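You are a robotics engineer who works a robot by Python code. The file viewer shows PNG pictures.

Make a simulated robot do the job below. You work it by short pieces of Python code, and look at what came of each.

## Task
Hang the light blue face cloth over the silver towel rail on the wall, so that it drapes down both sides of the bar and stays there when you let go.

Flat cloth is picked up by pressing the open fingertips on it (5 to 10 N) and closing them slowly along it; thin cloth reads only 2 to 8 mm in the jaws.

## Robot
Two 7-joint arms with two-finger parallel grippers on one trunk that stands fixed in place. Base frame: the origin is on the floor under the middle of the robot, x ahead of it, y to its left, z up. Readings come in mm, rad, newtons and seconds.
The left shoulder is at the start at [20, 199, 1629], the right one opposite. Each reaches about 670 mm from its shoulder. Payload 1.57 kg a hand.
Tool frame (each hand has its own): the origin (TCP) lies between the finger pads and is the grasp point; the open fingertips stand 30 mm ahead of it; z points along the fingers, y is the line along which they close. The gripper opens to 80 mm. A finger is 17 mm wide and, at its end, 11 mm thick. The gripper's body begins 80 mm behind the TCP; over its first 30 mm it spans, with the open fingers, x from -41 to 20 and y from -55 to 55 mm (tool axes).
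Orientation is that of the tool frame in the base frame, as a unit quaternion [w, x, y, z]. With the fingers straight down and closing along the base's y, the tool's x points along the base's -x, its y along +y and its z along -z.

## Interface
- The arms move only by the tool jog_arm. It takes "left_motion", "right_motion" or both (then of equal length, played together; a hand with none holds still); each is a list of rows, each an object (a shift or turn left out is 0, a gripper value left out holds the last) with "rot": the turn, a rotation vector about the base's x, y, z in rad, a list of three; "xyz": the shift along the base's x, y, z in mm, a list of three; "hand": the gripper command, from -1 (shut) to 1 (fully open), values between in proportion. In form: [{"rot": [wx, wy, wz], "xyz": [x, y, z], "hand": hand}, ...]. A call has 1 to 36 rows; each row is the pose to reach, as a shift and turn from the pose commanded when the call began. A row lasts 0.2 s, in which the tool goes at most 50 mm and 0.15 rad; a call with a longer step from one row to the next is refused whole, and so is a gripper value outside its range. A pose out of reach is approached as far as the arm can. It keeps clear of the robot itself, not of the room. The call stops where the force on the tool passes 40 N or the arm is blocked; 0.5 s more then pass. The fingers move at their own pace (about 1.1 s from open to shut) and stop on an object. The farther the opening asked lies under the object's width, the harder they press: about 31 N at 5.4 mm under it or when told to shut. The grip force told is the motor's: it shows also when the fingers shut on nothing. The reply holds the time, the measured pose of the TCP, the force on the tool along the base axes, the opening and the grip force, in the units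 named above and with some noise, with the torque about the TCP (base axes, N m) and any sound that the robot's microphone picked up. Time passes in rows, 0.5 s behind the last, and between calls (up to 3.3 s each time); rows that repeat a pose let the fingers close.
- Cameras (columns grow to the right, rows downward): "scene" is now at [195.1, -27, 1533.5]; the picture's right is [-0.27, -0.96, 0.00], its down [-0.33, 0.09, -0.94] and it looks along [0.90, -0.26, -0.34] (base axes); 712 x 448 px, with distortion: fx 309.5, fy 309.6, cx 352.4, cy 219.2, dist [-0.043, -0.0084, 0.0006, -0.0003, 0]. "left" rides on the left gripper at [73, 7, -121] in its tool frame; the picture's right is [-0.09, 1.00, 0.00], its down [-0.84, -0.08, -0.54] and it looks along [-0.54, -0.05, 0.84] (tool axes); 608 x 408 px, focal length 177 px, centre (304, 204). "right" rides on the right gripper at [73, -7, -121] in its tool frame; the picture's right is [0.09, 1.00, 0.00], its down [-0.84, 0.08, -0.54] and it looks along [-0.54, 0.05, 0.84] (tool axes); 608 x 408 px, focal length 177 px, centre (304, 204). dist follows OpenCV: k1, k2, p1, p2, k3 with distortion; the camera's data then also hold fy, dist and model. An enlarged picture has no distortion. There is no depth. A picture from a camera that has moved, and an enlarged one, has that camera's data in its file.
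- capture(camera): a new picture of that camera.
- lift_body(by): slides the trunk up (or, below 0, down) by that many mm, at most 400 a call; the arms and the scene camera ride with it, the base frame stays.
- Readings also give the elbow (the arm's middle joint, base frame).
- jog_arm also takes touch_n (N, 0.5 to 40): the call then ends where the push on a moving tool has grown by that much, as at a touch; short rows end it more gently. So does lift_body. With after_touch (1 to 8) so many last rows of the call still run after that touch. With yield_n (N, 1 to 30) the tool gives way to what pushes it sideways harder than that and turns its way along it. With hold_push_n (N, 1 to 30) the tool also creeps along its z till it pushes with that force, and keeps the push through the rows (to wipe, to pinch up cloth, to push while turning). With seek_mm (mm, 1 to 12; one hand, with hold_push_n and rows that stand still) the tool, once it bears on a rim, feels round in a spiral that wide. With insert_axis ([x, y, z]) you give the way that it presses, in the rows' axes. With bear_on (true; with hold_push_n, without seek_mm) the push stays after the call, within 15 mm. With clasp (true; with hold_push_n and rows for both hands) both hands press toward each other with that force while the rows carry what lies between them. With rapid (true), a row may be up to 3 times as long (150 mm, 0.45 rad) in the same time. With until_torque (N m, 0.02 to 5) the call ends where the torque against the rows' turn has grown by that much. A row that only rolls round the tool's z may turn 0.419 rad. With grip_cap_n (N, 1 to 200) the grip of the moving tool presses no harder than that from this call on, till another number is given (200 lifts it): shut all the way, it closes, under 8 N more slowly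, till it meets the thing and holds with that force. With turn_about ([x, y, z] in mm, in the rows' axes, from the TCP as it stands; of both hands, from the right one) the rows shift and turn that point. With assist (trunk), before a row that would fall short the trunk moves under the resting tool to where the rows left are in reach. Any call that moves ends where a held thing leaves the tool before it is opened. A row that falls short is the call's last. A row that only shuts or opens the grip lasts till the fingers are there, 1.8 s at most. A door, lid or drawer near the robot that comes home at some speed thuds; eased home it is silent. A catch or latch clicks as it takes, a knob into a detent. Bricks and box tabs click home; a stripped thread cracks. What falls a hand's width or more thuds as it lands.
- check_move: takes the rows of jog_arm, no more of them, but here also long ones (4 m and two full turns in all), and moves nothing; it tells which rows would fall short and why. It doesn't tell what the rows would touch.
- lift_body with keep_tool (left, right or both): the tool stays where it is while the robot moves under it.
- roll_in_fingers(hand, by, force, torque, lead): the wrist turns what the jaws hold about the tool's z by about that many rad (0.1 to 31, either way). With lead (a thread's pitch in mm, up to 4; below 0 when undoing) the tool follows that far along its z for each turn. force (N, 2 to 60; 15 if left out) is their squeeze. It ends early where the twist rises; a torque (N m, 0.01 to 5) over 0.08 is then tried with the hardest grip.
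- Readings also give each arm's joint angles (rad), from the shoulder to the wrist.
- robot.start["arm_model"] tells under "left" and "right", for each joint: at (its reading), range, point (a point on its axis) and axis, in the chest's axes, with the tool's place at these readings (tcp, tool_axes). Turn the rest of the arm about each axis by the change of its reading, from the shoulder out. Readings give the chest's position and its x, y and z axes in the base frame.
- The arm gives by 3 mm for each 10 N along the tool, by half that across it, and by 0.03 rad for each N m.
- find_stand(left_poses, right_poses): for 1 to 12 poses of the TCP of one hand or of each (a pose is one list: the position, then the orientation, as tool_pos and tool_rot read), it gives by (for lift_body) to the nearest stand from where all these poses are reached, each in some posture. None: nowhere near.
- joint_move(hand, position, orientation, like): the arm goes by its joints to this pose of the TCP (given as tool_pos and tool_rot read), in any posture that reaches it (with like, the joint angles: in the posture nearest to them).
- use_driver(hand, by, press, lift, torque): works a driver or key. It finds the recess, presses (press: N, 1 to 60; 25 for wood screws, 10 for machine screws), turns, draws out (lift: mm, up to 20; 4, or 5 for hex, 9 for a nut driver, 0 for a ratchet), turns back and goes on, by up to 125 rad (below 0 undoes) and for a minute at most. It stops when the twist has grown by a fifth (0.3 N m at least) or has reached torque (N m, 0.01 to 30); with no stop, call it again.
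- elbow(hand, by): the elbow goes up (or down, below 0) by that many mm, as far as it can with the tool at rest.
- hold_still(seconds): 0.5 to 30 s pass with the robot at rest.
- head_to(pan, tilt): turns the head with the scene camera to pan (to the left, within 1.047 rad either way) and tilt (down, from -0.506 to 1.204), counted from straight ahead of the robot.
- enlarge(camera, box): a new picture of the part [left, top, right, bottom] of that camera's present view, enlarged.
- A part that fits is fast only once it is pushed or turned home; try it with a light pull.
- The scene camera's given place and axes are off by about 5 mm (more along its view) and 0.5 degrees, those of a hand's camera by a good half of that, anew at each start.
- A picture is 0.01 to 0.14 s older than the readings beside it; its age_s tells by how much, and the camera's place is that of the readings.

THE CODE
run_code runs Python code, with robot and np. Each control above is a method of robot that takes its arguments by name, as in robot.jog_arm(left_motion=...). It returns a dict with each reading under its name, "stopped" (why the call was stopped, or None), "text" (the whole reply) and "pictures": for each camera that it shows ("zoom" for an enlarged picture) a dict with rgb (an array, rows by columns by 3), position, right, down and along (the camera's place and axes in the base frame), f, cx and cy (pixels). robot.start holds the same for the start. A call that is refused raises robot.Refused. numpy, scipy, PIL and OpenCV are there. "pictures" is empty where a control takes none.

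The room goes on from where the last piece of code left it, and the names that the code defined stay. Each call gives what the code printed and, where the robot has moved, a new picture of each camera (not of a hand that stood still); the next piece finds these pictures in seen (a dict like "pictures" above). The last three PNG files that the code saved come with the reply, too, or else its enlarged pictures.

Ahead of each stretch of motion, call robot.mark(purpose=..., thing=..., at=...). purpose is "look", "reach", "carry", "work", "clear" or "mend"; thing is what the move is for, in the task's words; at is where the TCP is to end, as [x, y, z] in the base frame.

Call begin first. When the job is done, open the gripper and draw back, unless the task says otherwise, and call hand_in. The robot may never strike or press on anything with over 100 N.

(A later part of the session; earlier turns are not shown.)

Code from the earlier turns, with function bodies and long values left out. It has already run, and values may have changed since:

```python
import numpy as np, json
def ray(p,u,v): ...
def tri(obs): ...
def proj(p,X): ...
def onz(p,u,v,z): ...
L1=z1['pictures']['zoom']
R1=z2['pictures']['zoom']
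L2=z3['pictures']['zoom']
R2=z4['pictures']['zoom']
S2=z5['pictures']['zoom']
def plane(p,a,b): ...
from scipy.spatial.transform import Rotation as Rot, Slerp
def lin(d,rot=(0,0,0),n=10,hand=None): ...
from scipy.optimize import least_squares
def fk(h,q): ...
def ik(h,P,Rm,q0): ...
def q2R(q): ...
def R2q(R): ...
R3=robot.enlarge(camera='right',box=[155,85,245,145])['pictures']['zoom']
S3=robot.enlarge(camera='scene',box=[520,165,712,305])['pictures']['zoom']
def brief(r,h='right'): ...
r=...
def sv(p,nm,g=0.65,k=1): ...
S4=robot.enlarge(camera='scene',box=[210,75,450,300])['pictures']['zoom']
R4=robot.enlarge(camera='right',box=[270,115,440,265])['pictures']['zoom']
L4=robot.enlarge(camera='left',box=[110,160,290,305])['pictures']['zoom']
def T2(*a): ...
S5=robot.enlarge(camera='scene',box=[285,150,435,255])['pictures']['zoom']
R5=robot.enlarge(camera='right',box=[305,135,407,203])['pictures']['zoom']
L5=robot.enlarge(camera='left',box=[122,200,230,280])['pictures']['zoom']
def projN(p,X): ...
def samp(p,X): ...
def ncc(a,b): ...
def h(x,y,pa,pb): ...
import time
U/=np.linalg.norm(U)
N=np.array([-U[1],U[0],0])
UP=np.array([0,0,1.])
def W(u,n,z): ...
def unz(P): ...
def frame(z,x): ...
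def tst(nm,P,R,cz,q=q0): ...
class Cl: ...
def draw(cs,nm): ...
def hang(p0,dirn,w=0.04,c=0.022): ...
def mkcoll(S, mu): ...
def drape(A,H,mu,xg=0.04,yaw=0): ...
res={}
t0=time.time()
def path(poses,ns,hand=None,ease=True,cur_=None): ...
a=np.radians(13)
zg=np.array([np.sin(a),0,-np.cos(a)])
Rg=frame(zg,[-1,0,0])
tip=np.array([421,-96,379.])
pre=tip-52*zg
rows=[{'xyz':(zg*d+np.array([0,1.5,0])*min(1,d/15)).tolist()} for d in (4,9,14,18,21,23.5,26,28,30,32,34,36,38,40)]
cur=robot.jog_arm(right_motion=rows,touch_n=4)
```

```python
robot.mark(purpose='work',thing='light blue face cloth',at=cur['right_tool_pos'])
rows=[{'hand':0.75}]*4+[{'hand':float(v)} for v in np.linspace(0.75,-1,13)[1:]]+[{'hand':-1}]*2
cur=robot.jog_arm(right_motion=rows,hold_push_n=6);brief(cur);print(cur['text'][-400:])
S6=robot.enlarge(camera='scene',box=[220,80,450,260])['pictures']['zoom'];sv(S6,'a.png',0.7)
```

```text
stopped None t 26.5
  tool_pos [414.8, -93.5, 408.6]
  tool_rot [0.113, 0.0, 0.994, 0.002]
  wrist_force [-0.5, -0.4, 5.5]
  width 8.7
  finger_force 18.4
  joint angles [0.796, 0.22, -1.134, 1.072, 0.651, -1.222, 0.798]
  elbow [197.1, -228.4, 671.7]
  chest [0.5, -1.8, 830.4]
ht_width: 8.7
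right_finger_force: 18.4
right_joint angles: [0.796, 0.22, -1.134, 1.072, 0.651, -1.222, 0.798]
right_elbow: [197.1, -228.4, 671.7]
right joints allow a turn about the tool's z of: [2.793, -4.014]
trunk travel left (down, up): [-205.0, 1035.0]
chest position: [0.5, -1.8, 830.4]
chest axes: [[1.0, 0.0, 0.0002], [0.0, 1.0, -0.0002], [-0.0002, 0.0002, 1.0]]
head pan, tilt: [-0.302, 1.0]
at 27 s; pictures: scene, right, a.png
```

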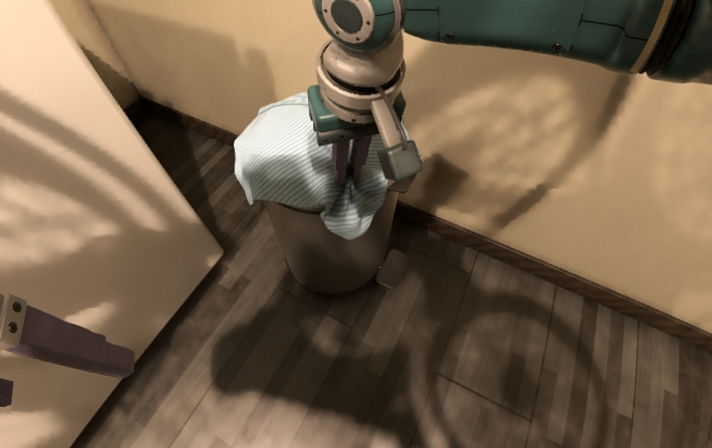

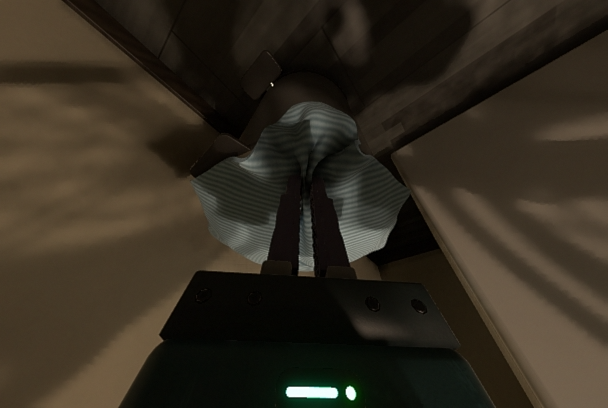

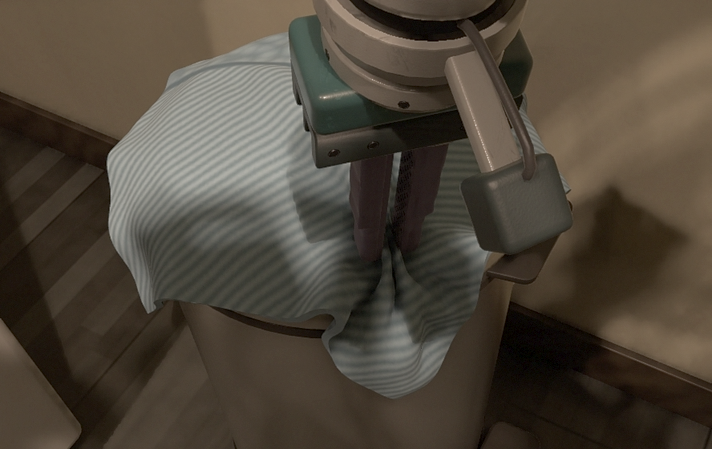

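```python
robot.mark(purpose='carry',thing='light blue face cloth',at=[415,-94,808])
cur=robot.lift_body(by=400);brief(cur)
```

```text
stopped None t 31.7
  tool_pos [413.2, -95.2, 806.3]
  tool_rot [0.111, 0.001, 0.994, 0.002]
  wrist_force [-0.3, -0.2, 0.2]
  width 8.6
  finger_force 18.5
  joint angles [0.791, 0.213, -1.124, 1.056, 0.646, -1.216, 0.785]
  elbow [195.1, -227.2, 1068.6]
  chest [-0.4, 0.3, 1229.1]
at 32 s; pictures: scene, right, left
```

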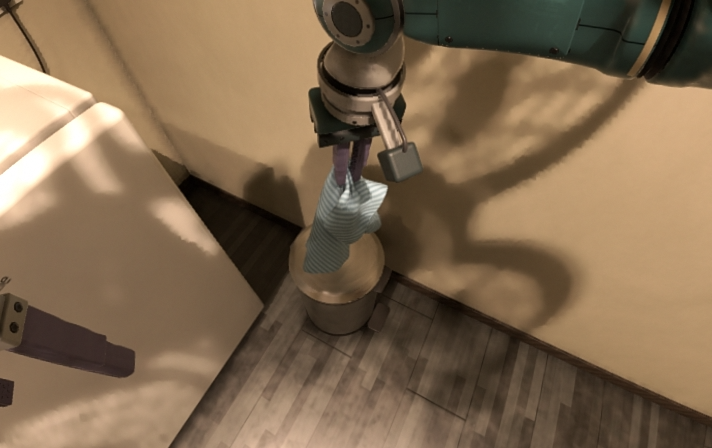

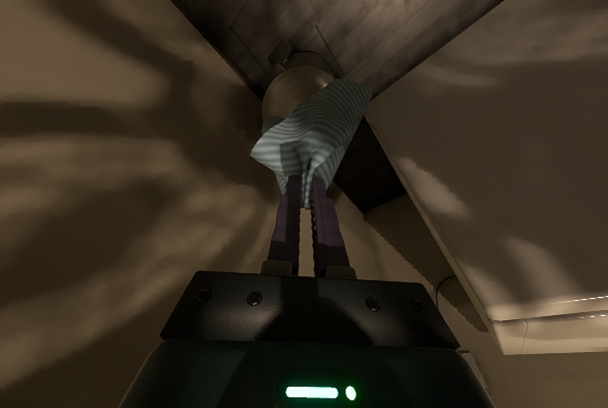

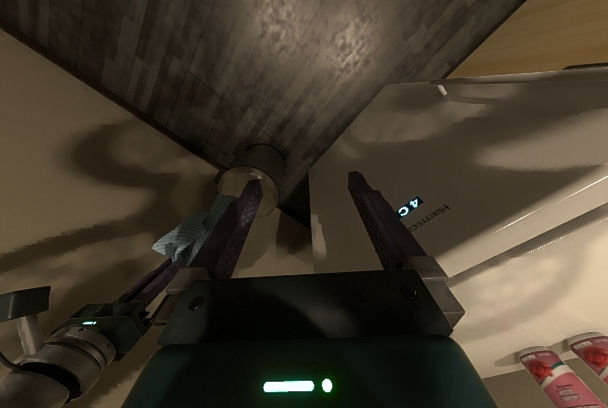

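```python
S7=robot.enlarge(camera='scene',box=[260,155,440,290])['pictures']['zoom']
R7=robot.enlarge(camera='right',box=[215,65,415,215])['pictures']['zoom']
L7=robot.enlarge(camera='left',box=[120,170,290,295])['pictures']['zoom']
sv(S7,'a.png',0.7,2);sv(R7,'b.png',0.55,2);sv(L7,'c.png',0.5,2)
```

```text
at 34 s; pictures: a.png, b.png, c.png
```

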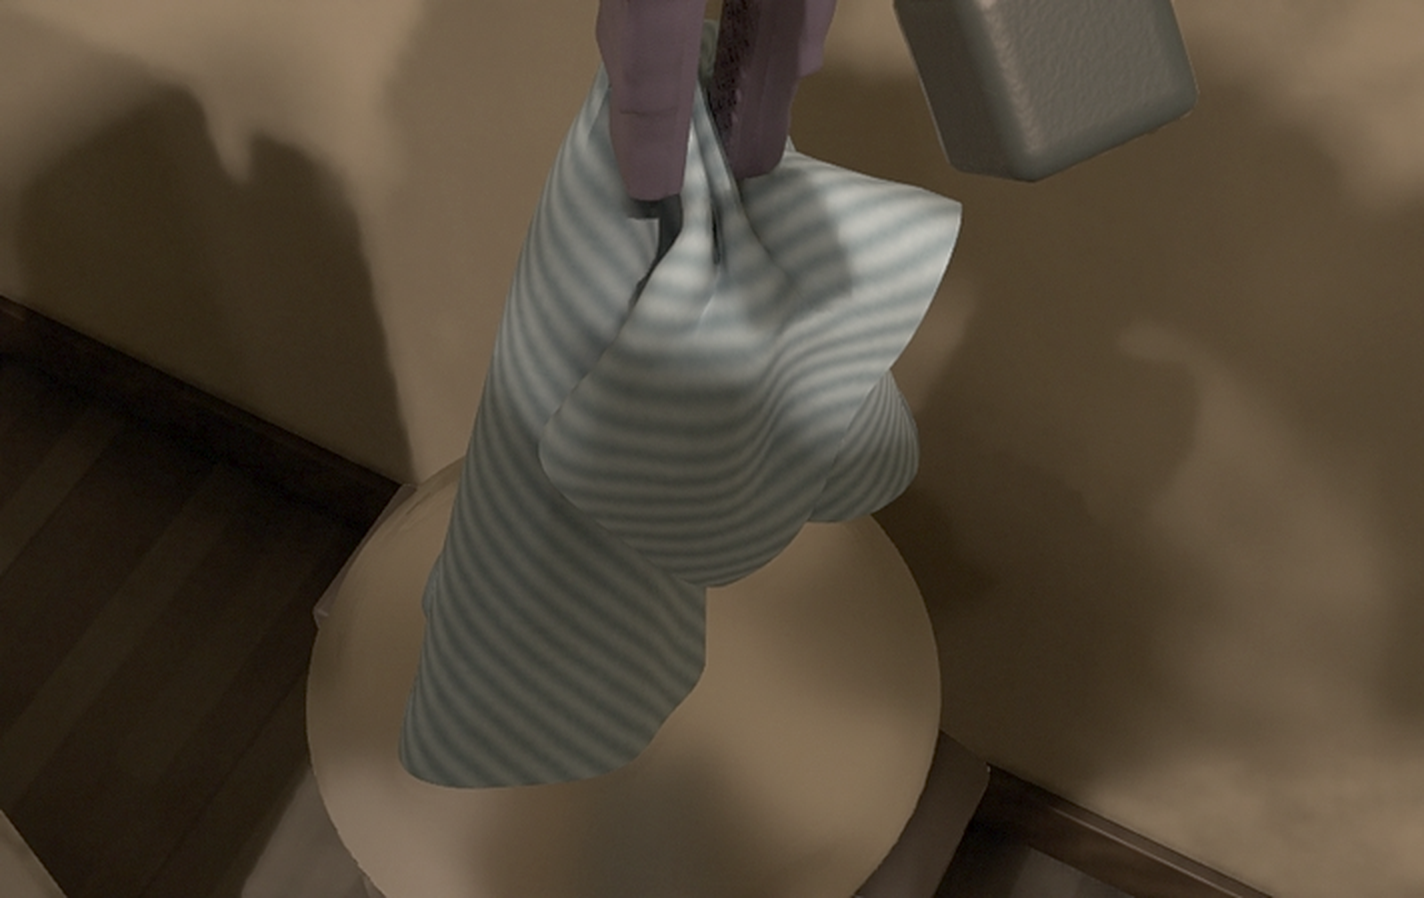

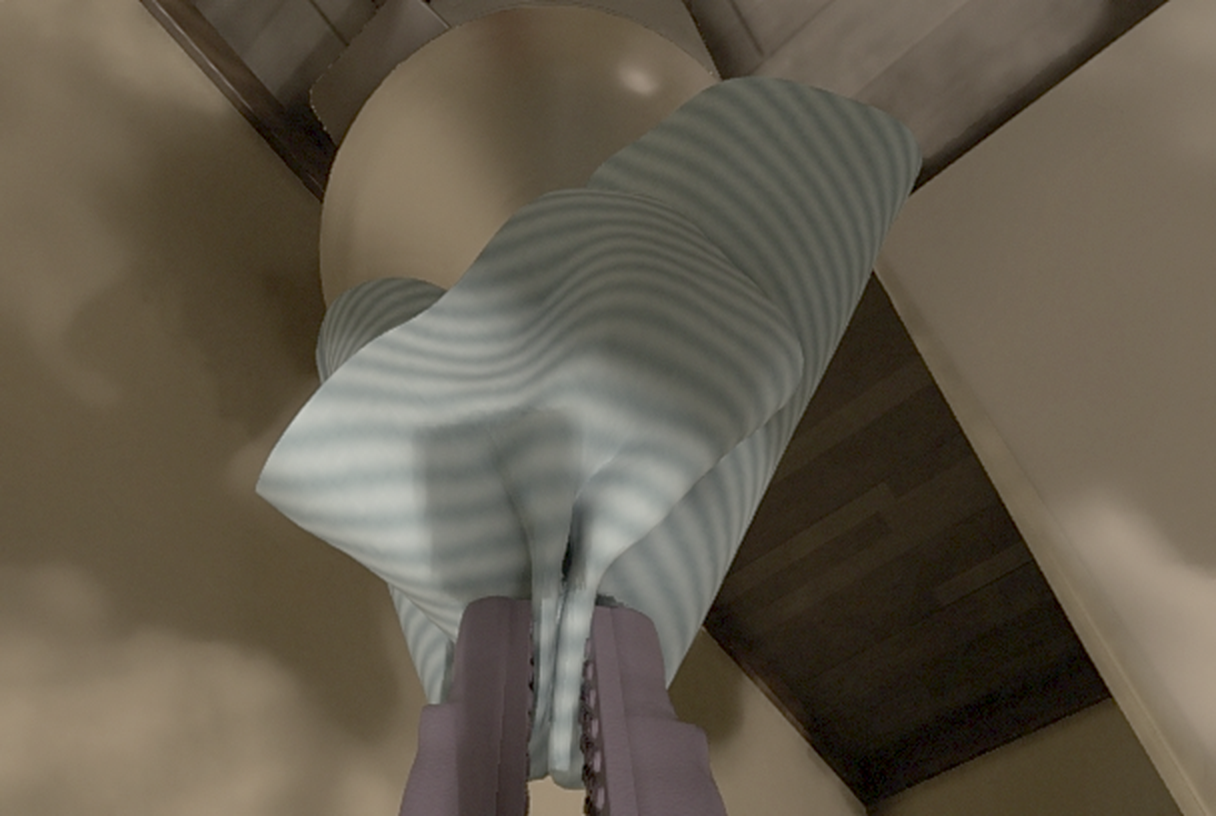

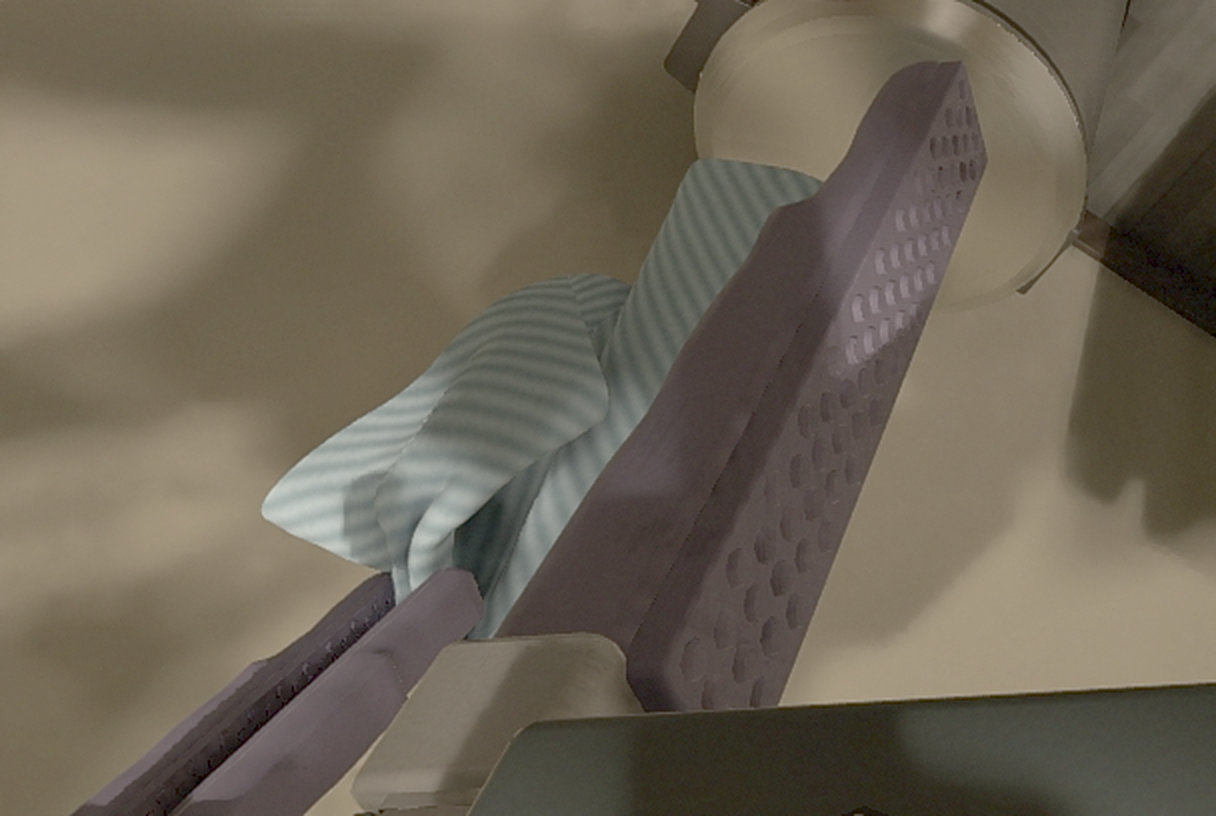

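```python
tcp=np.array(cur['right_tool_pos'])
def rel(*a):
    X,e=T2(*a);return (X-tcp).round(0),e
print('fingertip +y',rel((S7,680,196),(R7,596,605)),rel((R7,630,607),(L7,445,570)))
print('ear R',rel((S7,961,204),(R7,256,489),(L7,262,512)),rel((R7,256,489),(L7,262,512)))
print('ear L',rel((S7,540,455),(R7,803,360),(L7,607,405)),rel((R7,803,360),(L7,607,405)))
print('flap',rel((S7,712,587),(R7,560,190),(L7,570,277)))
print('left flute tip',rel((S7,403,765),(R7,915,140)))
print('left flute front',rel((S7,610,775),(R7,730,80),(L7,700,160)),rel((R7,730,80),(L7,700,160)))
print('right flute',rel((S7,915,470),(R7,325,320),(L7,585,275)),rel((S7,850,520),(R7,400,278),(L7,615,280)))
```

```text
fingertip +y (array([  4.,   8., -38.]), [3.6, 3.6]) (array([ -4.,  12., -24.]), [1.0, 1.0])
ear R (array([-14., -48., -40.]), [4.1, 5.3, 2.8]) (array([-11., -52., -42.]), [3.4, 3.4])
ear L (array([-25.,  44., -74.]), [2.8, 1.0, 2.7]) (array([-23.,  44., -73.]), [1.4, 1.4])
flap (array([ -31.,    4., -138.]), [8.1, 6.4, 2.7])
left flute tip (array([ -38.,   88., -179.]), [2.3, 2.3])
left flute front (array([ -48.,   39., -183.]), [4.0, 2.6, 1.9]) (array([ -47.,   37., -183.]), [0.7, 0.7])
right flute (array([  45.,  -78., -248.]), [3.7, 3.7, 2.8]) (array([  24.,  -47., -223.]), [4.2, 3.5, 5.3])
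at 34 s; pictures: none, as the robot has not moved
```

```python
def Rhang(tilt,yaw=-74):
    Rv=Rot.from_rotvec([0,0,np.radians(yaw)])*Rg
    z=Rv.as_matrix()[:,2];t0=np.arctan2(-z@N,-z[2])
    return Rot.from_rotvec(-U*(np.radians(tilt)-t0))*Rv
Rh=Rhang(32);print(unz(100*Rh.as_matrix()[:,2]),unz(100*Rh.as_matrix()[:,0]))
body=np.array([[x,y,z] for x in(-41,20) for y in(-55,55) for z in(-80,-110)]);fing=np.array([[x,y,30] for x in(-8.5,8.5) for y in(-15.5,15.5)])
print('toward wall: body',(-Rh.apply(body)@N).max(),'fingers',(-Rh.apply(fing)@N).max())
for by in(300,350,400):
    q=np.array(cur['right_joint angles'])
    for P in(W(0,-420,1350),W(-230,-470,1420),W(-230,-560,1420),W(-230,-560,1230),W(-230,-440,1150),W(-230,-450,1020)):q=tst('',P,Rh,1229+by,q)
    ps=[(P-UP*by,Rh) for P in(W(-230,-470,1420),W(-230,-560,1420),W(-230,-560,1230),W(-230,-440,1150),W(-230,-450,1020))]
    print(by,robot.check_move(right_motion=path(ps,36,ease=False))['text'])
```

```text
[-10.7 -52.7 -84.3] [ 46.4  72.4 -51.1]
toward wall: body 12.042102658838266 fingers 28.868136536085206
 1529 [ 294. -300. 1350.] [ 1.32  1.14 -1.31  2.42  1.05 -2.01  2.44] err 0.000 elbow [-184.4 -388.1 1505.8] wrist [  22.4 -309.4 1527.1]
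 1529 [ 165. -497. 1420.] [ 1.66  2.23 -1.27  2.33  1.29 -1.6   1.35] err 0.000 elbow [-358.7 -213.  1525.4] wrist [-207.5 -359.3 1597.1]
 1529 [ 228. -561. 1420.] [ 1.6   1.94 -1.31  1.89  1.2  -1.51  1.22] err 0.000 elbow [-332.9 -277.  1533.8] wrist [-207.5 -449.3 1597.1]
 1529 [ 228. -561. 1230.] [ 1.42  1.83 -1.98  1.79  0.81 -0.8   1.71] err 0.000 elbow [-319.7 -297.3 1524.2] wrist [-207.5 -449.3 1407.1]
 1529 [ 144. -475. 1150.] [ 1.47  1.83 -2.57  2.08  0.05 -0.86  2.51] err 0.000 elbow [-324.5 -289.4 1511.9] wrist [-207.6 -329.4 1327.1]
 1529 [ 151. -482. 1020.] [ 0.21  1.17 -1.58  1.38 -0.18 -0.69  3.  ] err 0.001 elbow [-254.3 -323.1 1413.8] wrist [-207.5 -339.4 1197.1]
300 right hand would fall short: row 6, 7, 8, 9, 10, 11, 12, 13, 14, 15, 16, 17, 18, 19, 20, 21, 22, 23 (row 6: joint 4 at its end (1 is at the shoulder); short by 37.0 mm and 0.07 rad; another posture of the arm reaches the last pose; with assist the robot looks for a place from which the rows are in reach)
 1579 [ 294. -300. 1350.] [ 0.88  1.09 -1.06  2.39  0.77 -2.01  2.36] err 0.000 elbow [-188.5 -376.1 1505.2] wrist [  22.4 -309.4 1527.1]
 1579 [ 165. -497. 1420.] [ 1.28  2.32 -1.36  2.38  1.17 -1.18  1.53] err 0.000 elbow [-357.4 -197.7 1625.2] wrist [-207.5 -359.3 1597. ]
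 1579 [ 228. -561. 1420.] [ 1.25  2.01 -1.31  1.93  1.2  -1.18  1.36] err 0.000 elbow [-335.7 -268.1 1609.7] wrist [-207.5 -449.3 1597. ]
 1579 [ 228. -561. 1230.] [ 0.96  1.66 -1.81  1.66  0.63 -0.6   2.05] err 0.000 elbow [-293.7 -327.5 1571.8] wrist [-207.6 -449.3 1407.1]
 1579 [ 144. -475. 1150.] [ 0.63  1.49 -1.99  1.86 -0.12 -0.85  2.96] err 0.000 elbow [-278.3 -336.9 1537.7] wrist [-207.6 -329.4 1327.1]
 1579 [ 151. -482. 1020.] [ 0.1   0.91 -1.41  0.97 -0.28 -0.53  3.  ] err 0.000 elbow [-231.7 -294.3 1413.4] wrist [-207.6 -339.4 1197.1]
350 right hand would fall short: row 6, 7, 8, 9, 10, 11, 12, 13, 14, 15, 16, 17, 18, 19, 20, 21, 22 (row 6: joint 4 at its end (1 is at the shoulder); short by 25.0 mm and 0.052 rad; another posture of the arm reaches the last pose; with assist the robot looks for a place from which the rows are in reach)
 1629 [ 294. -300. 1350.] [ 0.38  0.91 -0.7   2.3   0.4  -2.01  2.12] err 0.000 elbow [-194.5 -338.3 1488.1] wrist [  22.4 -309.3 1527. ]
 1629 [ 165. -497. 1420.] [-0.49  0.56  1.11  2.37  0.63 -1.88  0.9 ] err 0.000 elbow [-284.9 -205.8 1456.2] wrist [-207.5 -359.4 1597.1]
 1629 [ 228. -561. 1420.] [-0.31  0.83  0.91  1.92  0.6  -1.71  0.88] err 0.000 elbow [-279.4 -271.4 1485. ] wrist [-207.5 -449.3 1597.1]
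 1629 [ 228. -561. 1230.] [-0.27  0.54  0.61  1.47  0.33 -1.04  0.81] err 0.000 elbow [-242.3 -231.3 1432.9] wrist [-207.5 -449.3 1407.1]
 1629 [ 144. -475. 1150.] [-0.52  0.17  0.6   1.6   0.14 -0.75  0.86] err 0.000 elbow [-233.3 -127.3 1416.1] wrist [-207.5 -329.4 1327.1]
 1629 [ 151. -482. 1020.] [0.06 0.36 0.44 0.23 0.02 0.03 0.89] err 0.133 elbow [-166.3 -249.5 1411.1] wrist [-204.4 -336.  1209.9]
400 right hand would fall short: row 6, 7, 8, 9, 10, 11, 12, 13, 14, 15, 16, 17, 18, 19, 36 (row 6: joint 4 at its end (1 is at the shoulder); short by 11.0 mm and 0.017 rad; the last pose is in reach with the trunk moved by -100.0 mm; with assist the robot looks for a place from which the rows are in reach)
at 34 s; pictures: scene
```

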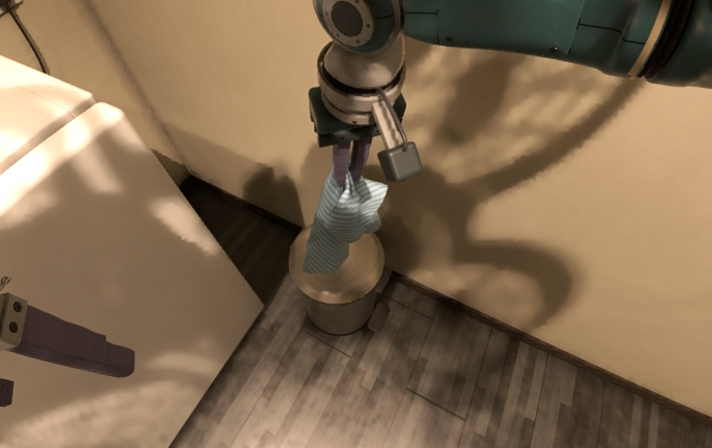

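```python
sl=Slerp([0,1],Rot.concatenate([Rg,Rh]))
for by in(350,400):
  for nm in(-470,-490):
    ps=[(W(60,-455,1350),sl(0.4)),(W(-80,nm,1405),sl(0.7)),(W(-230,nm,1410),Rh),(W(-230,-560,1410),Rh),(W(-230,-560,1230),Rh),(W(-230,-440,1150),Rhang(35,-60)),(W(-230,-450,1030),Rhang(35,-50))]
    print(by,nm,robot.check_move(right_motion=path([(P-UP*by,R) for P,R in ps],36,ease=False))['text'])
```

```text
350 -470 every row is in reach
350 -490 every row is in reach
400 -470 right hand would fall short: row 36 (row 36: the arm is stretched; short by 8.0 mm and 0.017 rad; the last pose is in reach with the trunk moved by -50.0 mm; with assist the robot looks for a place from which the rows are in reach)
400 -490 right hand would fall short: row 36 (row 36: the arm is stretched; short by 8.0 mm and 0.017 rad; the last pose is in reach with the trunk moved by -50.0 mm; with assist the robot looks for a place from which the rows are in reach)
at 34 s; pictures: scene
```

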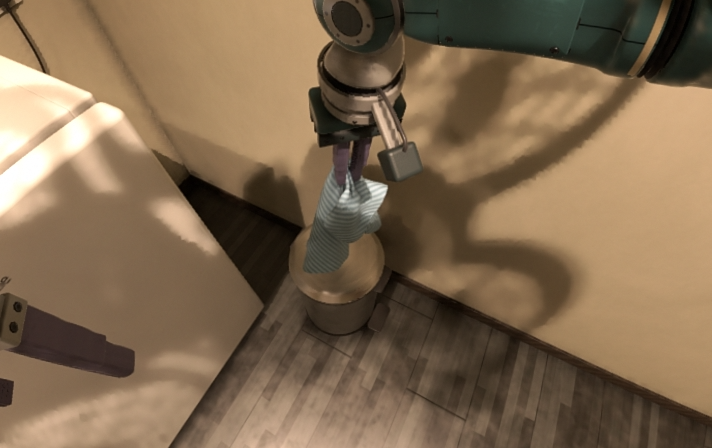

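```python
P1=W(-230,-490,1410)
robot.mark(purpose='carry',thing='light blue face cloth',at=P1.tolist())
cur=robot.lift_body(by=350);brief(cur)
if cur['stopped'] is None:
    cur=robot.head_to(pan=-1.04,tilt=0.65)
    rows=path([(W(60,-455,1350),sl(0.4)),(W(-80,-480,1405),sl(0.7)),(P1,Rh)],22)
    c=robot.check_move(right_motion=rows)['text'];print(c)
    if c.startswith('every'):
        cur=robot.jog_arm(right_motion=rows);brief(cur);print(unz(cur['right_tool_pos']))
```

```text
stopped None t 38.2
  tool_pos [414.4, -94.9, 1155.4]
  tool_rot [0.112, 0.001, 0.994, 0.003]
  wrist_force [-0.3, 0.1, 0.4]
  width 8.6
  finger_force 17.9
  joint angles [0.792, 0.215, -1.129, 1.056, 0.649, -1.213, 0.787]
  elbow [197.8, -228.9, 1419.8]
  chest [-0.1, -1.0, 1580.9]
every row is in reach
stopped stopped in row 21 (right hand): the arm was blocked (arm near the robot's body); the commanded pose is now the measured one t 45.1
  tool_pos [218.0, -468.8, 1409.0]
  tool_rot [0.25, 0.528, 0.807, -0.084]
  wrist_force [-0.2, 0.2, -0.3]
  width 8.2
  finger_force 17.4
  joint angles [1.274, 2.066, -1.332, 2.34, 1.14, -1.281, 1.548]
  elbow [-65.6, -422.1, 1611.7]
  chest [0.5, -0.3, 1579.2]
[-172.5 -487.4 1409. ]
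at 45 s; pictures: scene, right, left
```

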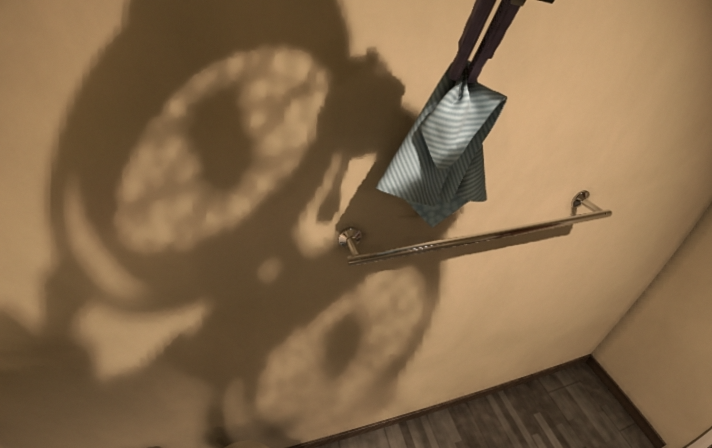

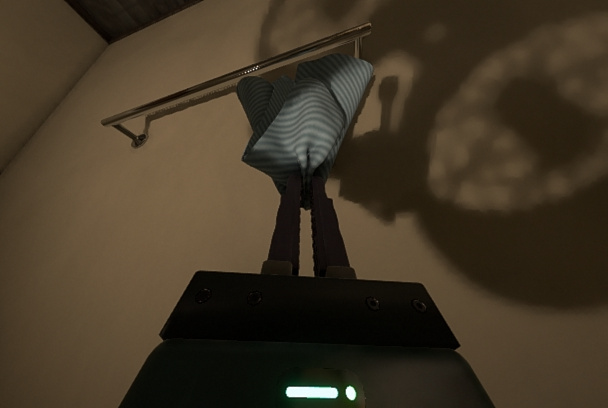

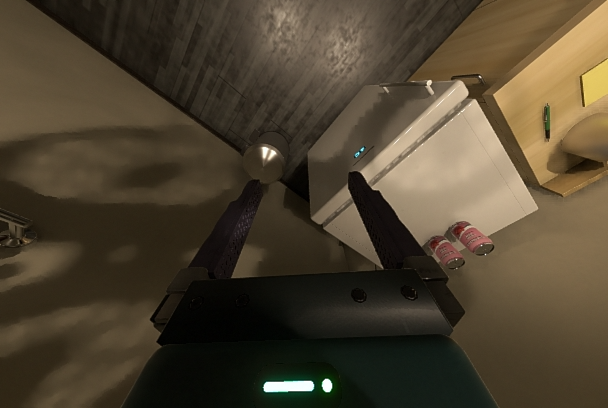

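```python
S8=robot.enlarge(camera='scene',box=[320,50,630,280])['pictures']['zoom']
R8=robot.enlarge(camera='right',box=[90,10,400,215])['pictures']['zoom']
S9=robot.enlarge(camera='scene',box=[360,60,530,250])['pictures']['zoom']
sv(S8,'a.png',0.7,2);sv(R8,'b.png',0.55,2);sv(S9,'c.png',0.55,2)
print(unz(S8['position']),unz(R8['position']))
```

```text
[  49.2 -158.7 1454.9] [-146.  -366.8 1476.3]
at 51 s; pictures: a.png, b.png, c.png
```

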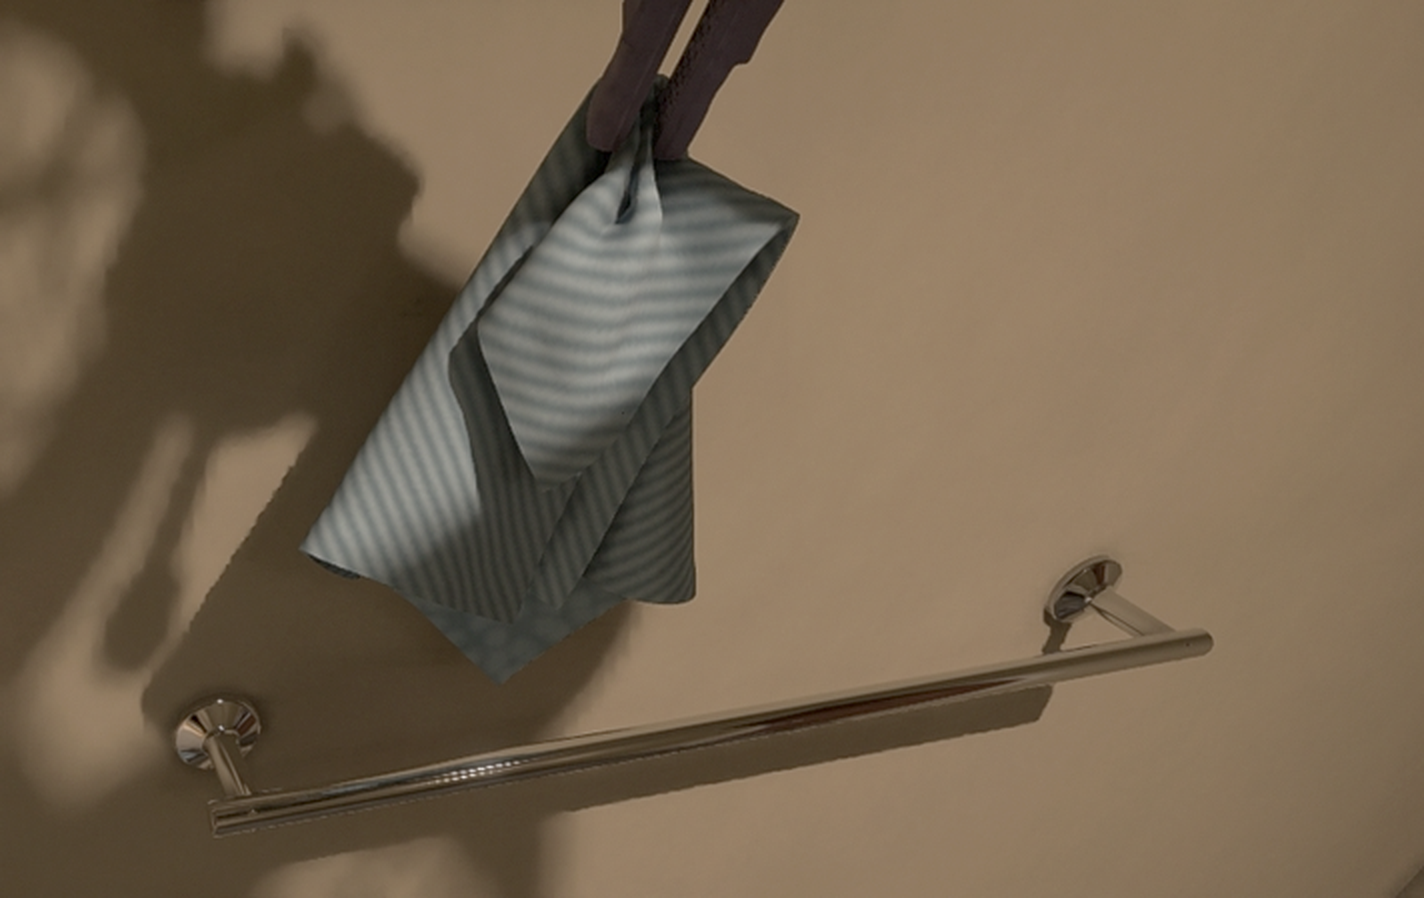

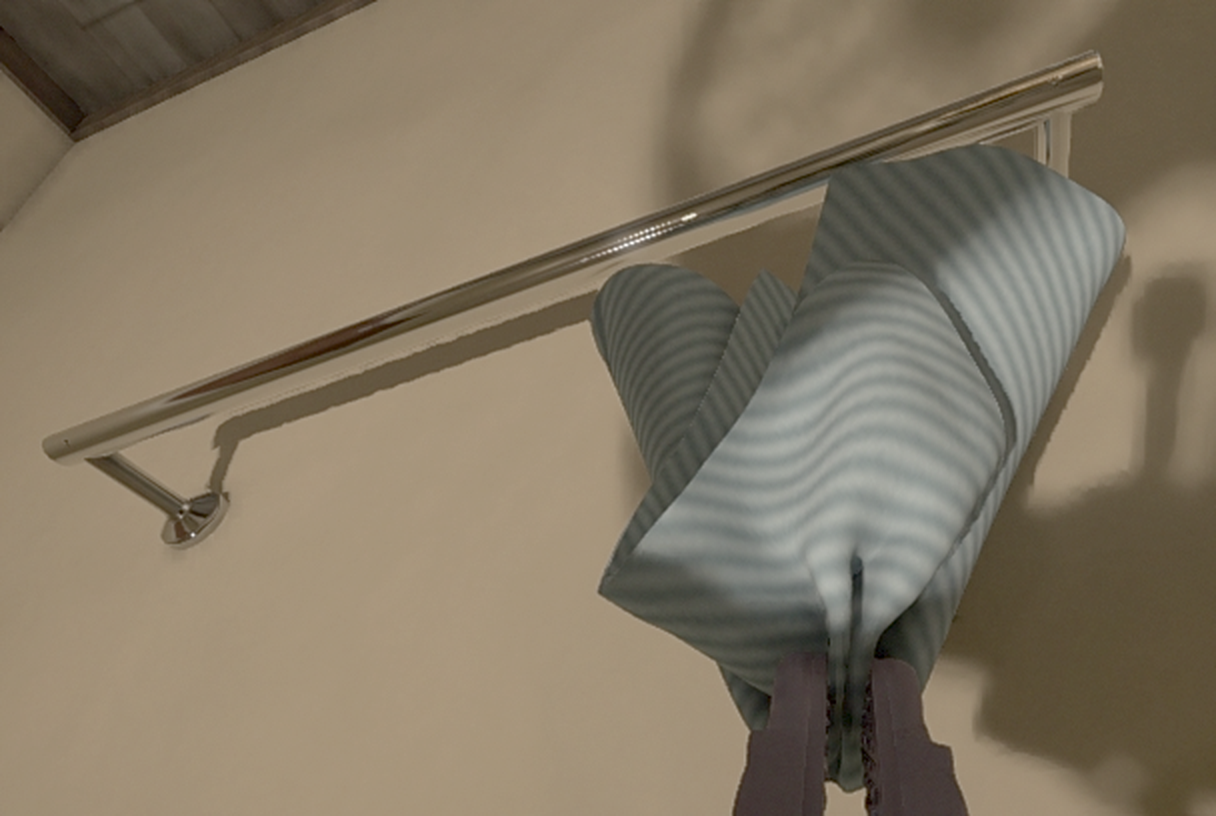

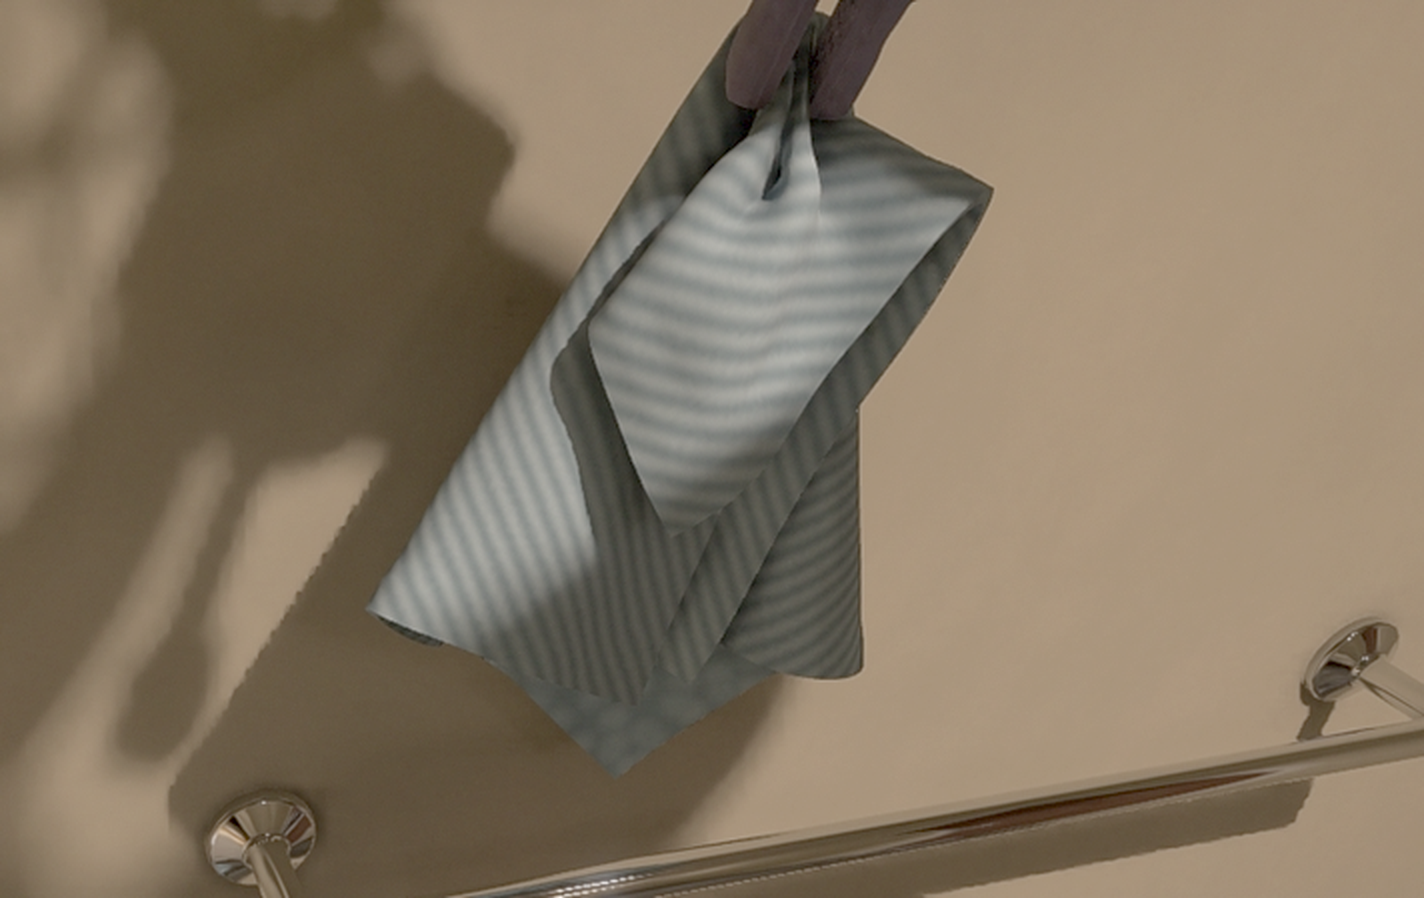

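```python
# refine the scene camera's mount against points seen by the hand cameras
def corr(p,c):
    M=np.c_[p['right'],p['down'],p['along']];q=dict(p);q['position']=np.array(p['position'])+M@c[3:]
    M=M@Rot.from_rotvec(c[:3]).as_matrix();q['right'],q['down'],q['along']=M.T;return q
tracks=[[('l',L2,436,305),('r',R2,451,326),('r',R3,405,226),('s',S3,86,148),('s',S2,173,402),('s',S8,106,409.5),('r',R8,550,37)],
[('l',L2,392,341),('r',R2,392,351),('r',R3,232,315),('s',S3,139,81),('s',S2,198,307),('s',S8,108.5,366)],
[('s',S8,604,320.5),('r',R8,24.5,226)],[('s',S8,541.5,294.5),('r',R8,98,260)],
[('s',S4,456,383.5),('r',R4,198,67.5),('l',L4,343.5,70.5)],
[('s',S5,563,61),('r',R5,70,286),('l',L5,123,314)],
[('s',S4,335,71),('r',R4,301,340),('l',L1,309,275),('r',R1,314,277)],
[('s',S5,357,396),('l',L5,393.5,57.5)]]
X0=np.array([tri([t[1:] for t in tr])[0] for tr in tracks])
def resid(v):
    c=dict(s=v[:6],r=v[6:12],l=v[12:18]);X=v[18:].reshape(-1,3);o=[]
    for tr,x in zip(tracks,X):
        for k,p,u,w in tr:o+=list((proj(corr(p,c[k]),x)-[u,w])/1.5)
    sg=np.array([.009,.009,.009,4,4,7]);return np.r_[o,c['s']/sg,c['r']/sg/.6,c['l']/sg/.6]
sol=least_squares(resid,np.r_[np.zeros(18),X0.ravel()],x_scale='jac');CS,CR,CL=sol.x[:6],sol.x[6:12],sol.x[12:18]
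print(CS.round(3),CR.round(3),CL.round(3),np.abs(sol.fun).max())
for x in sol.x[18:].reshape(-1,3)[:4]:print(unz(x))
def TS(sp_,su,sv_,rp,ru,rv):
    X,e=T2((corr(sp_,CS),su,sv_),(corr(rp,CR),ru,rv));return unz(X),e
print('left corner',TS(S9,636,706,R8,830,178));print('right corner',TS(S9,692,683,R8,763,268))
print('left flute',TS(S9,368,608,R8,1122,222));print('right flute',TS(S9,862,668,R8,594,305));print('flap',TS(S9,675,538,R8,850,263));print('ear',TS(S9,993,189,R8,599,592))
o,d=ray(corr(S9,CS),309,389)
for t in np.arange(520,600,10):print(unz(o+d*t),round(np.linalg.norm(o+d*t-cur['right_tool_pos'])),2*proj(R8,o+d*t).round())
```

```text
[ 6.0000e-03  7.0000e-03 -4.0000e-03 -9.1700e-01 -2.5920e+00 -1.3689e+01] [-0.003 -0.002  0.004 -1.411 -0.685  0.461] [-2.000e-03  1.000e-03  1.000e-03 -1.066e+00  1.500e-02  1.724e+00] 1.9555833793569033
[ -38.9 -535.8 1074.1]
[ -58.5 -600.6 1074.7]
[-647.5 -535.5 1080.4]
[-624.4 -601.1 1079. ]
left corner (array([-156. , -484.8, 1204.1]), [1.6, 1.6])
right corner (array([-188.4, -507.8, 1193.7]), [0.2, 0.2])
left flute (array([ -71.1, -506.7, 1238.9]), [2.3, 2.3])
right flute (array([-253.2, -502.8, 1192.6]), [1.6, 1.6])
flap (array([-153.4, -477. , 1269. ]), [1.7, 1.7])
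ear (array([-222.9, -475.6, 1363.6]), [0.1, 0.1])
[-166.4 -507.1 1157.1] 253 [810. 196.]
[-170.6 -514.  1151.2] 259 [804. 212.]
[-174.8 -520.8 1145.2] 266 [798. 226.]
[-179.  -527.7 1139.3] 273 [794. 240.]
[-183.2 -534.6 1133.4] 280 [788. 252.]
[-187.4 -541.4 1127.5] 287 [784. 264.]
[-191.6 -548.3 1121.5] 294 [780. 274.]
[-195.8 -555.2 1115.6] 302 [774. 286.]
at 51 s; pictures: none, as the robot has not moved
```

```python
P2=W(-235,-562,1315)
rows=path([(W(-210,-545,1402),Rh),(W(-232,-562,1378),Rh),(P2,Rh)],14)
c=robot.check_move(right_motion=rows)['text'];print(c)
if c.startswith('every'):
    robot.mark(purpose='carry',thing='light blue face cloth',at=P2.tolist())
    cur=robot.jog_arm(right_motion=rows);brief(cur);print(unz(cur['right_tool_pos']))
    S10=robot.enlarge(camera='scene',box=[360,110,580,300])['pictures']['zoom']
    R10=robot.enlarge(camera='right',box=[170,20,420,215])['pictures']['zoom']
    sv(S10,'a.png',0.6,2);sv(R10,'b.png',0.55,2)
```

```text
every row is in reach
stopped None t 55.2
  tool_pos [224.8, -566.1, 1313.4]
  tool_rot [0.263, 0.585, 0.762, -0.094]
  wrist_force [0.2, -1.6, -1.0]
  width 8.2
  finger_force 17.3
  joint angles [1.161, 1.895, -1.663, 1.84, 0.937, -0.819, 1.628]
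  elbow [-28.1, -433.9, 1594.8]
  chest [0.5, -0.3, 1579.2]
[-235.8 -561.6 1313.4]
at 56 s; pictures: scene, right, a.png, b.png
```

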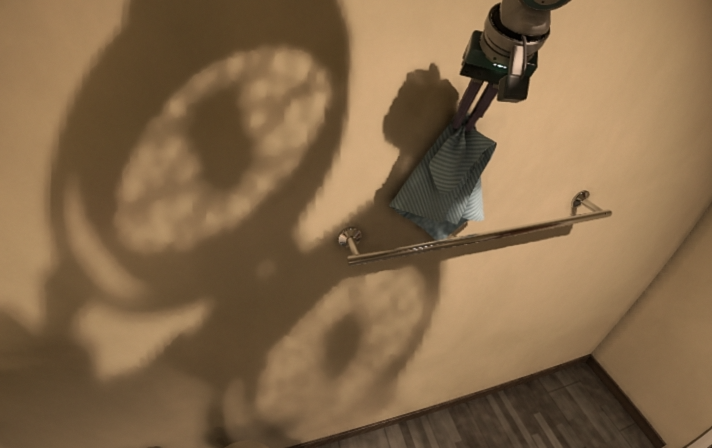

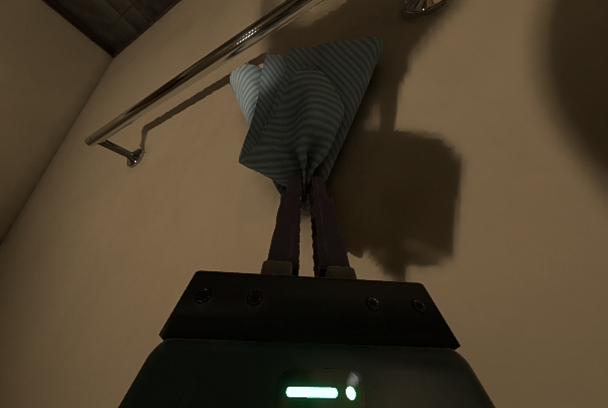

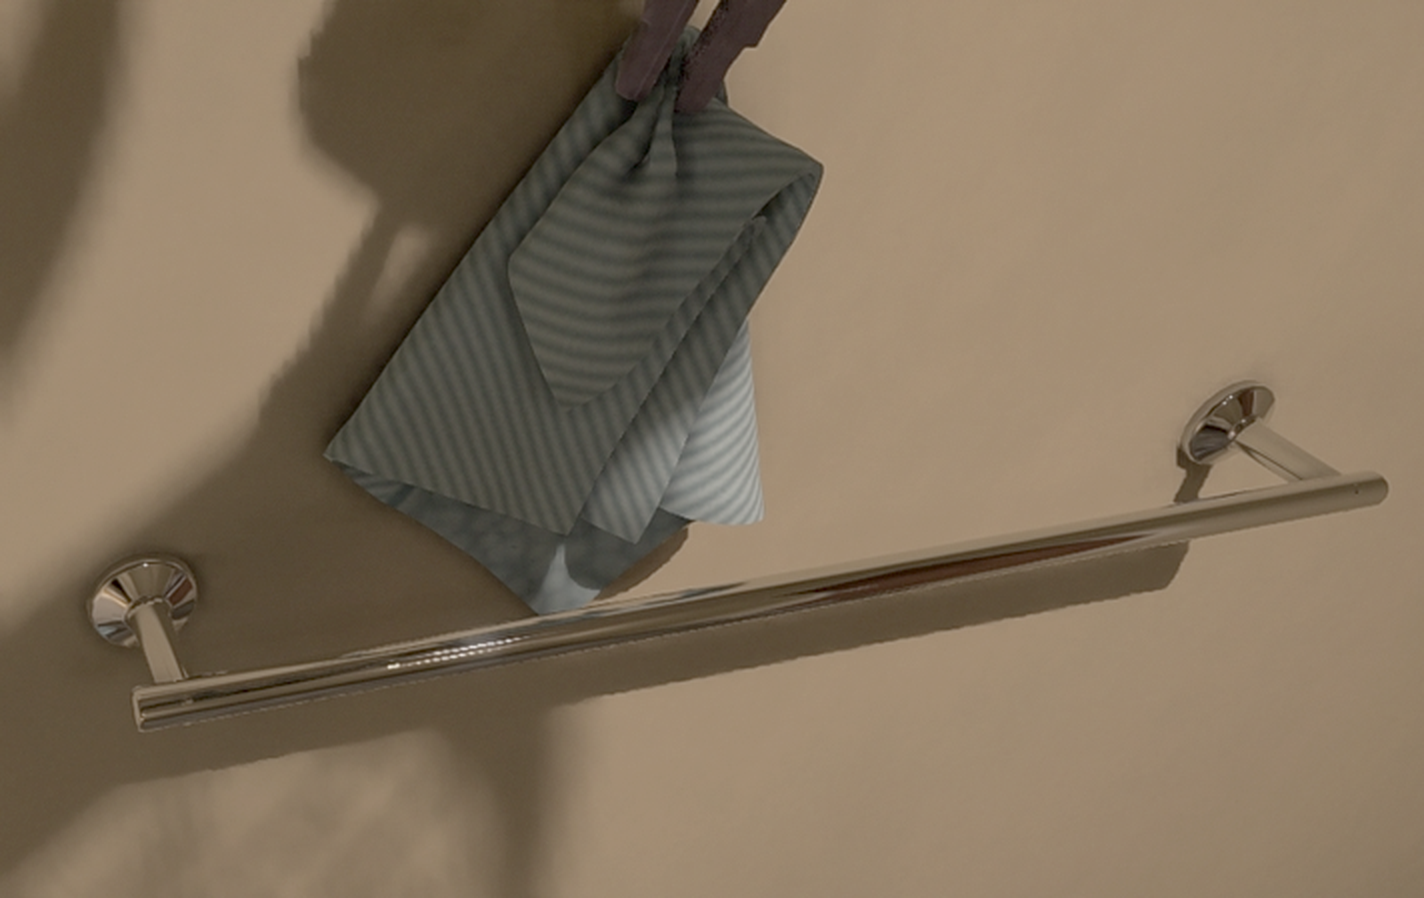

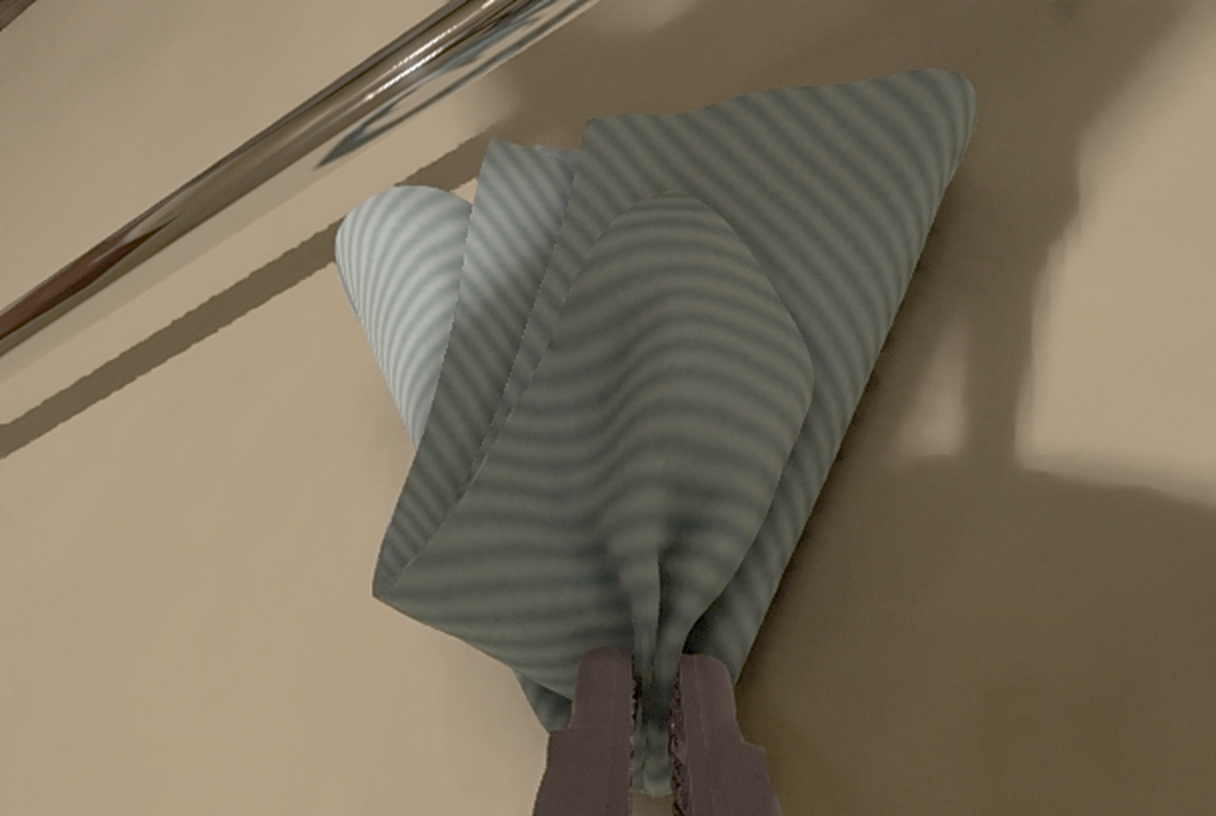

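```python
print('left corner',TS(S10,568,534,R10,587,120));print('right corner',TS(S10,637,543,R10,491,140))
print('left flute',TS(S10,325,455,R10,972,85));print('right flute',TS(S10,763,520,R10,336,235));print('flap',TS(S10,565,410,R10,660,192))
def arc(end):
    return [(W(-235,-562,1260),Rh),(W(-235,-548,1226),Rh),(W(-235,-482,1198),Rhang(34,-69)),(W(-235,-432,1149),Rhang(36,-63)),(W(-235,-414,1088),Rhang(36,-58)),(W(-235,-430,1028),Rhang(34,-53))]+end
for end in([],[(W(-235,-445,1006),Rhang(32,-51))],[(W(-235,-462,990),Rhang(32,-50))],[(W(-235,-474,978),Rhang(32,-50))]):
    print(robot.check_move(right_motion=path(arc(end),30))['text'])
```

```text
left corner (array([-228.1, -555. , 1112.9]), [0.8, 0.8])
right corner (array([-257.2, -549. , 1107.6]), [0.5, 0.5])
left flute (array([-129.3, -577.5, 1150.4]), [3.5, 3.5])
right flute (array([-315.5, -548.6, 1109.6]), [0.5, 0.5])
flap (array([-210.4, -547.4, 1179.8]), [1.6, 1.6])
every row is in reach
every row is in reach
right hand would fall short: row 29, 30 (row 29: joint 7 at its end (1 is at the shoulder); short by 3.0 mm and 0.0 rad; the last pose is in reach with the trunk moved by -50.0 mm; with assist the robot looks for a place from which the rows are in reach)
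right hand would fall short: row 27, 28, 29, 30 (row 27: joint 7 at its end (1 is at the shoulder); short by 6.0 mm and 0.0 rad; the last pose is in reach with the trunk moved by -100.0 mm; with assist the robot looks for a place from which the rows are in reach)
at 56 s; pictures: scene
```

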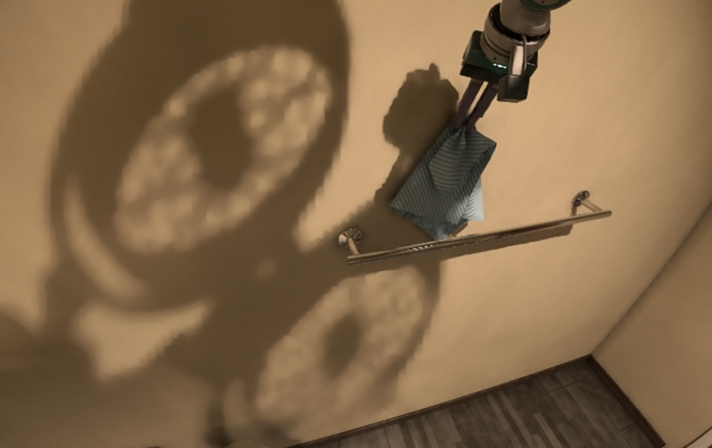

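```python
P3=W(-235,-556,1226)
robot.mark(purpose='carry',thing='light blue face cloth',at=P3.tolist())
cur=robot.jog_arm(right_motion=path([(W(-235,-564,1285),Rh),(W(-235,-563,1252),Rh),(P3,Rh)],9));brief(cur);print(unz(cur['right_tool_pos']))
S11=robot.enlarge(camera='scene',box=[340,130,560,300])['pictures']['zoom'];sv(S11,'a.png',0.6,2)
```

```text
stopped None t 57.8
  tool_pos [222.3, -561.9, 1226.7]
  tool_rot [0.263, 0.584, 0.762, -0.094]
  wrist_force [0.3, 0.2, 0.0]
  width 8.2
  finger_force 17.3
  joint angles [1.068, 1.665, -1.923, 1.656, 0.609, -0.592, 2.063]
  elbow [15.6, -438.8, 1570.1]
  chest [0.5, -0.3, 1579.2]
[-234.6 -556.9 1226.7]
at 58 s; pictures: scene, right, a.png
```

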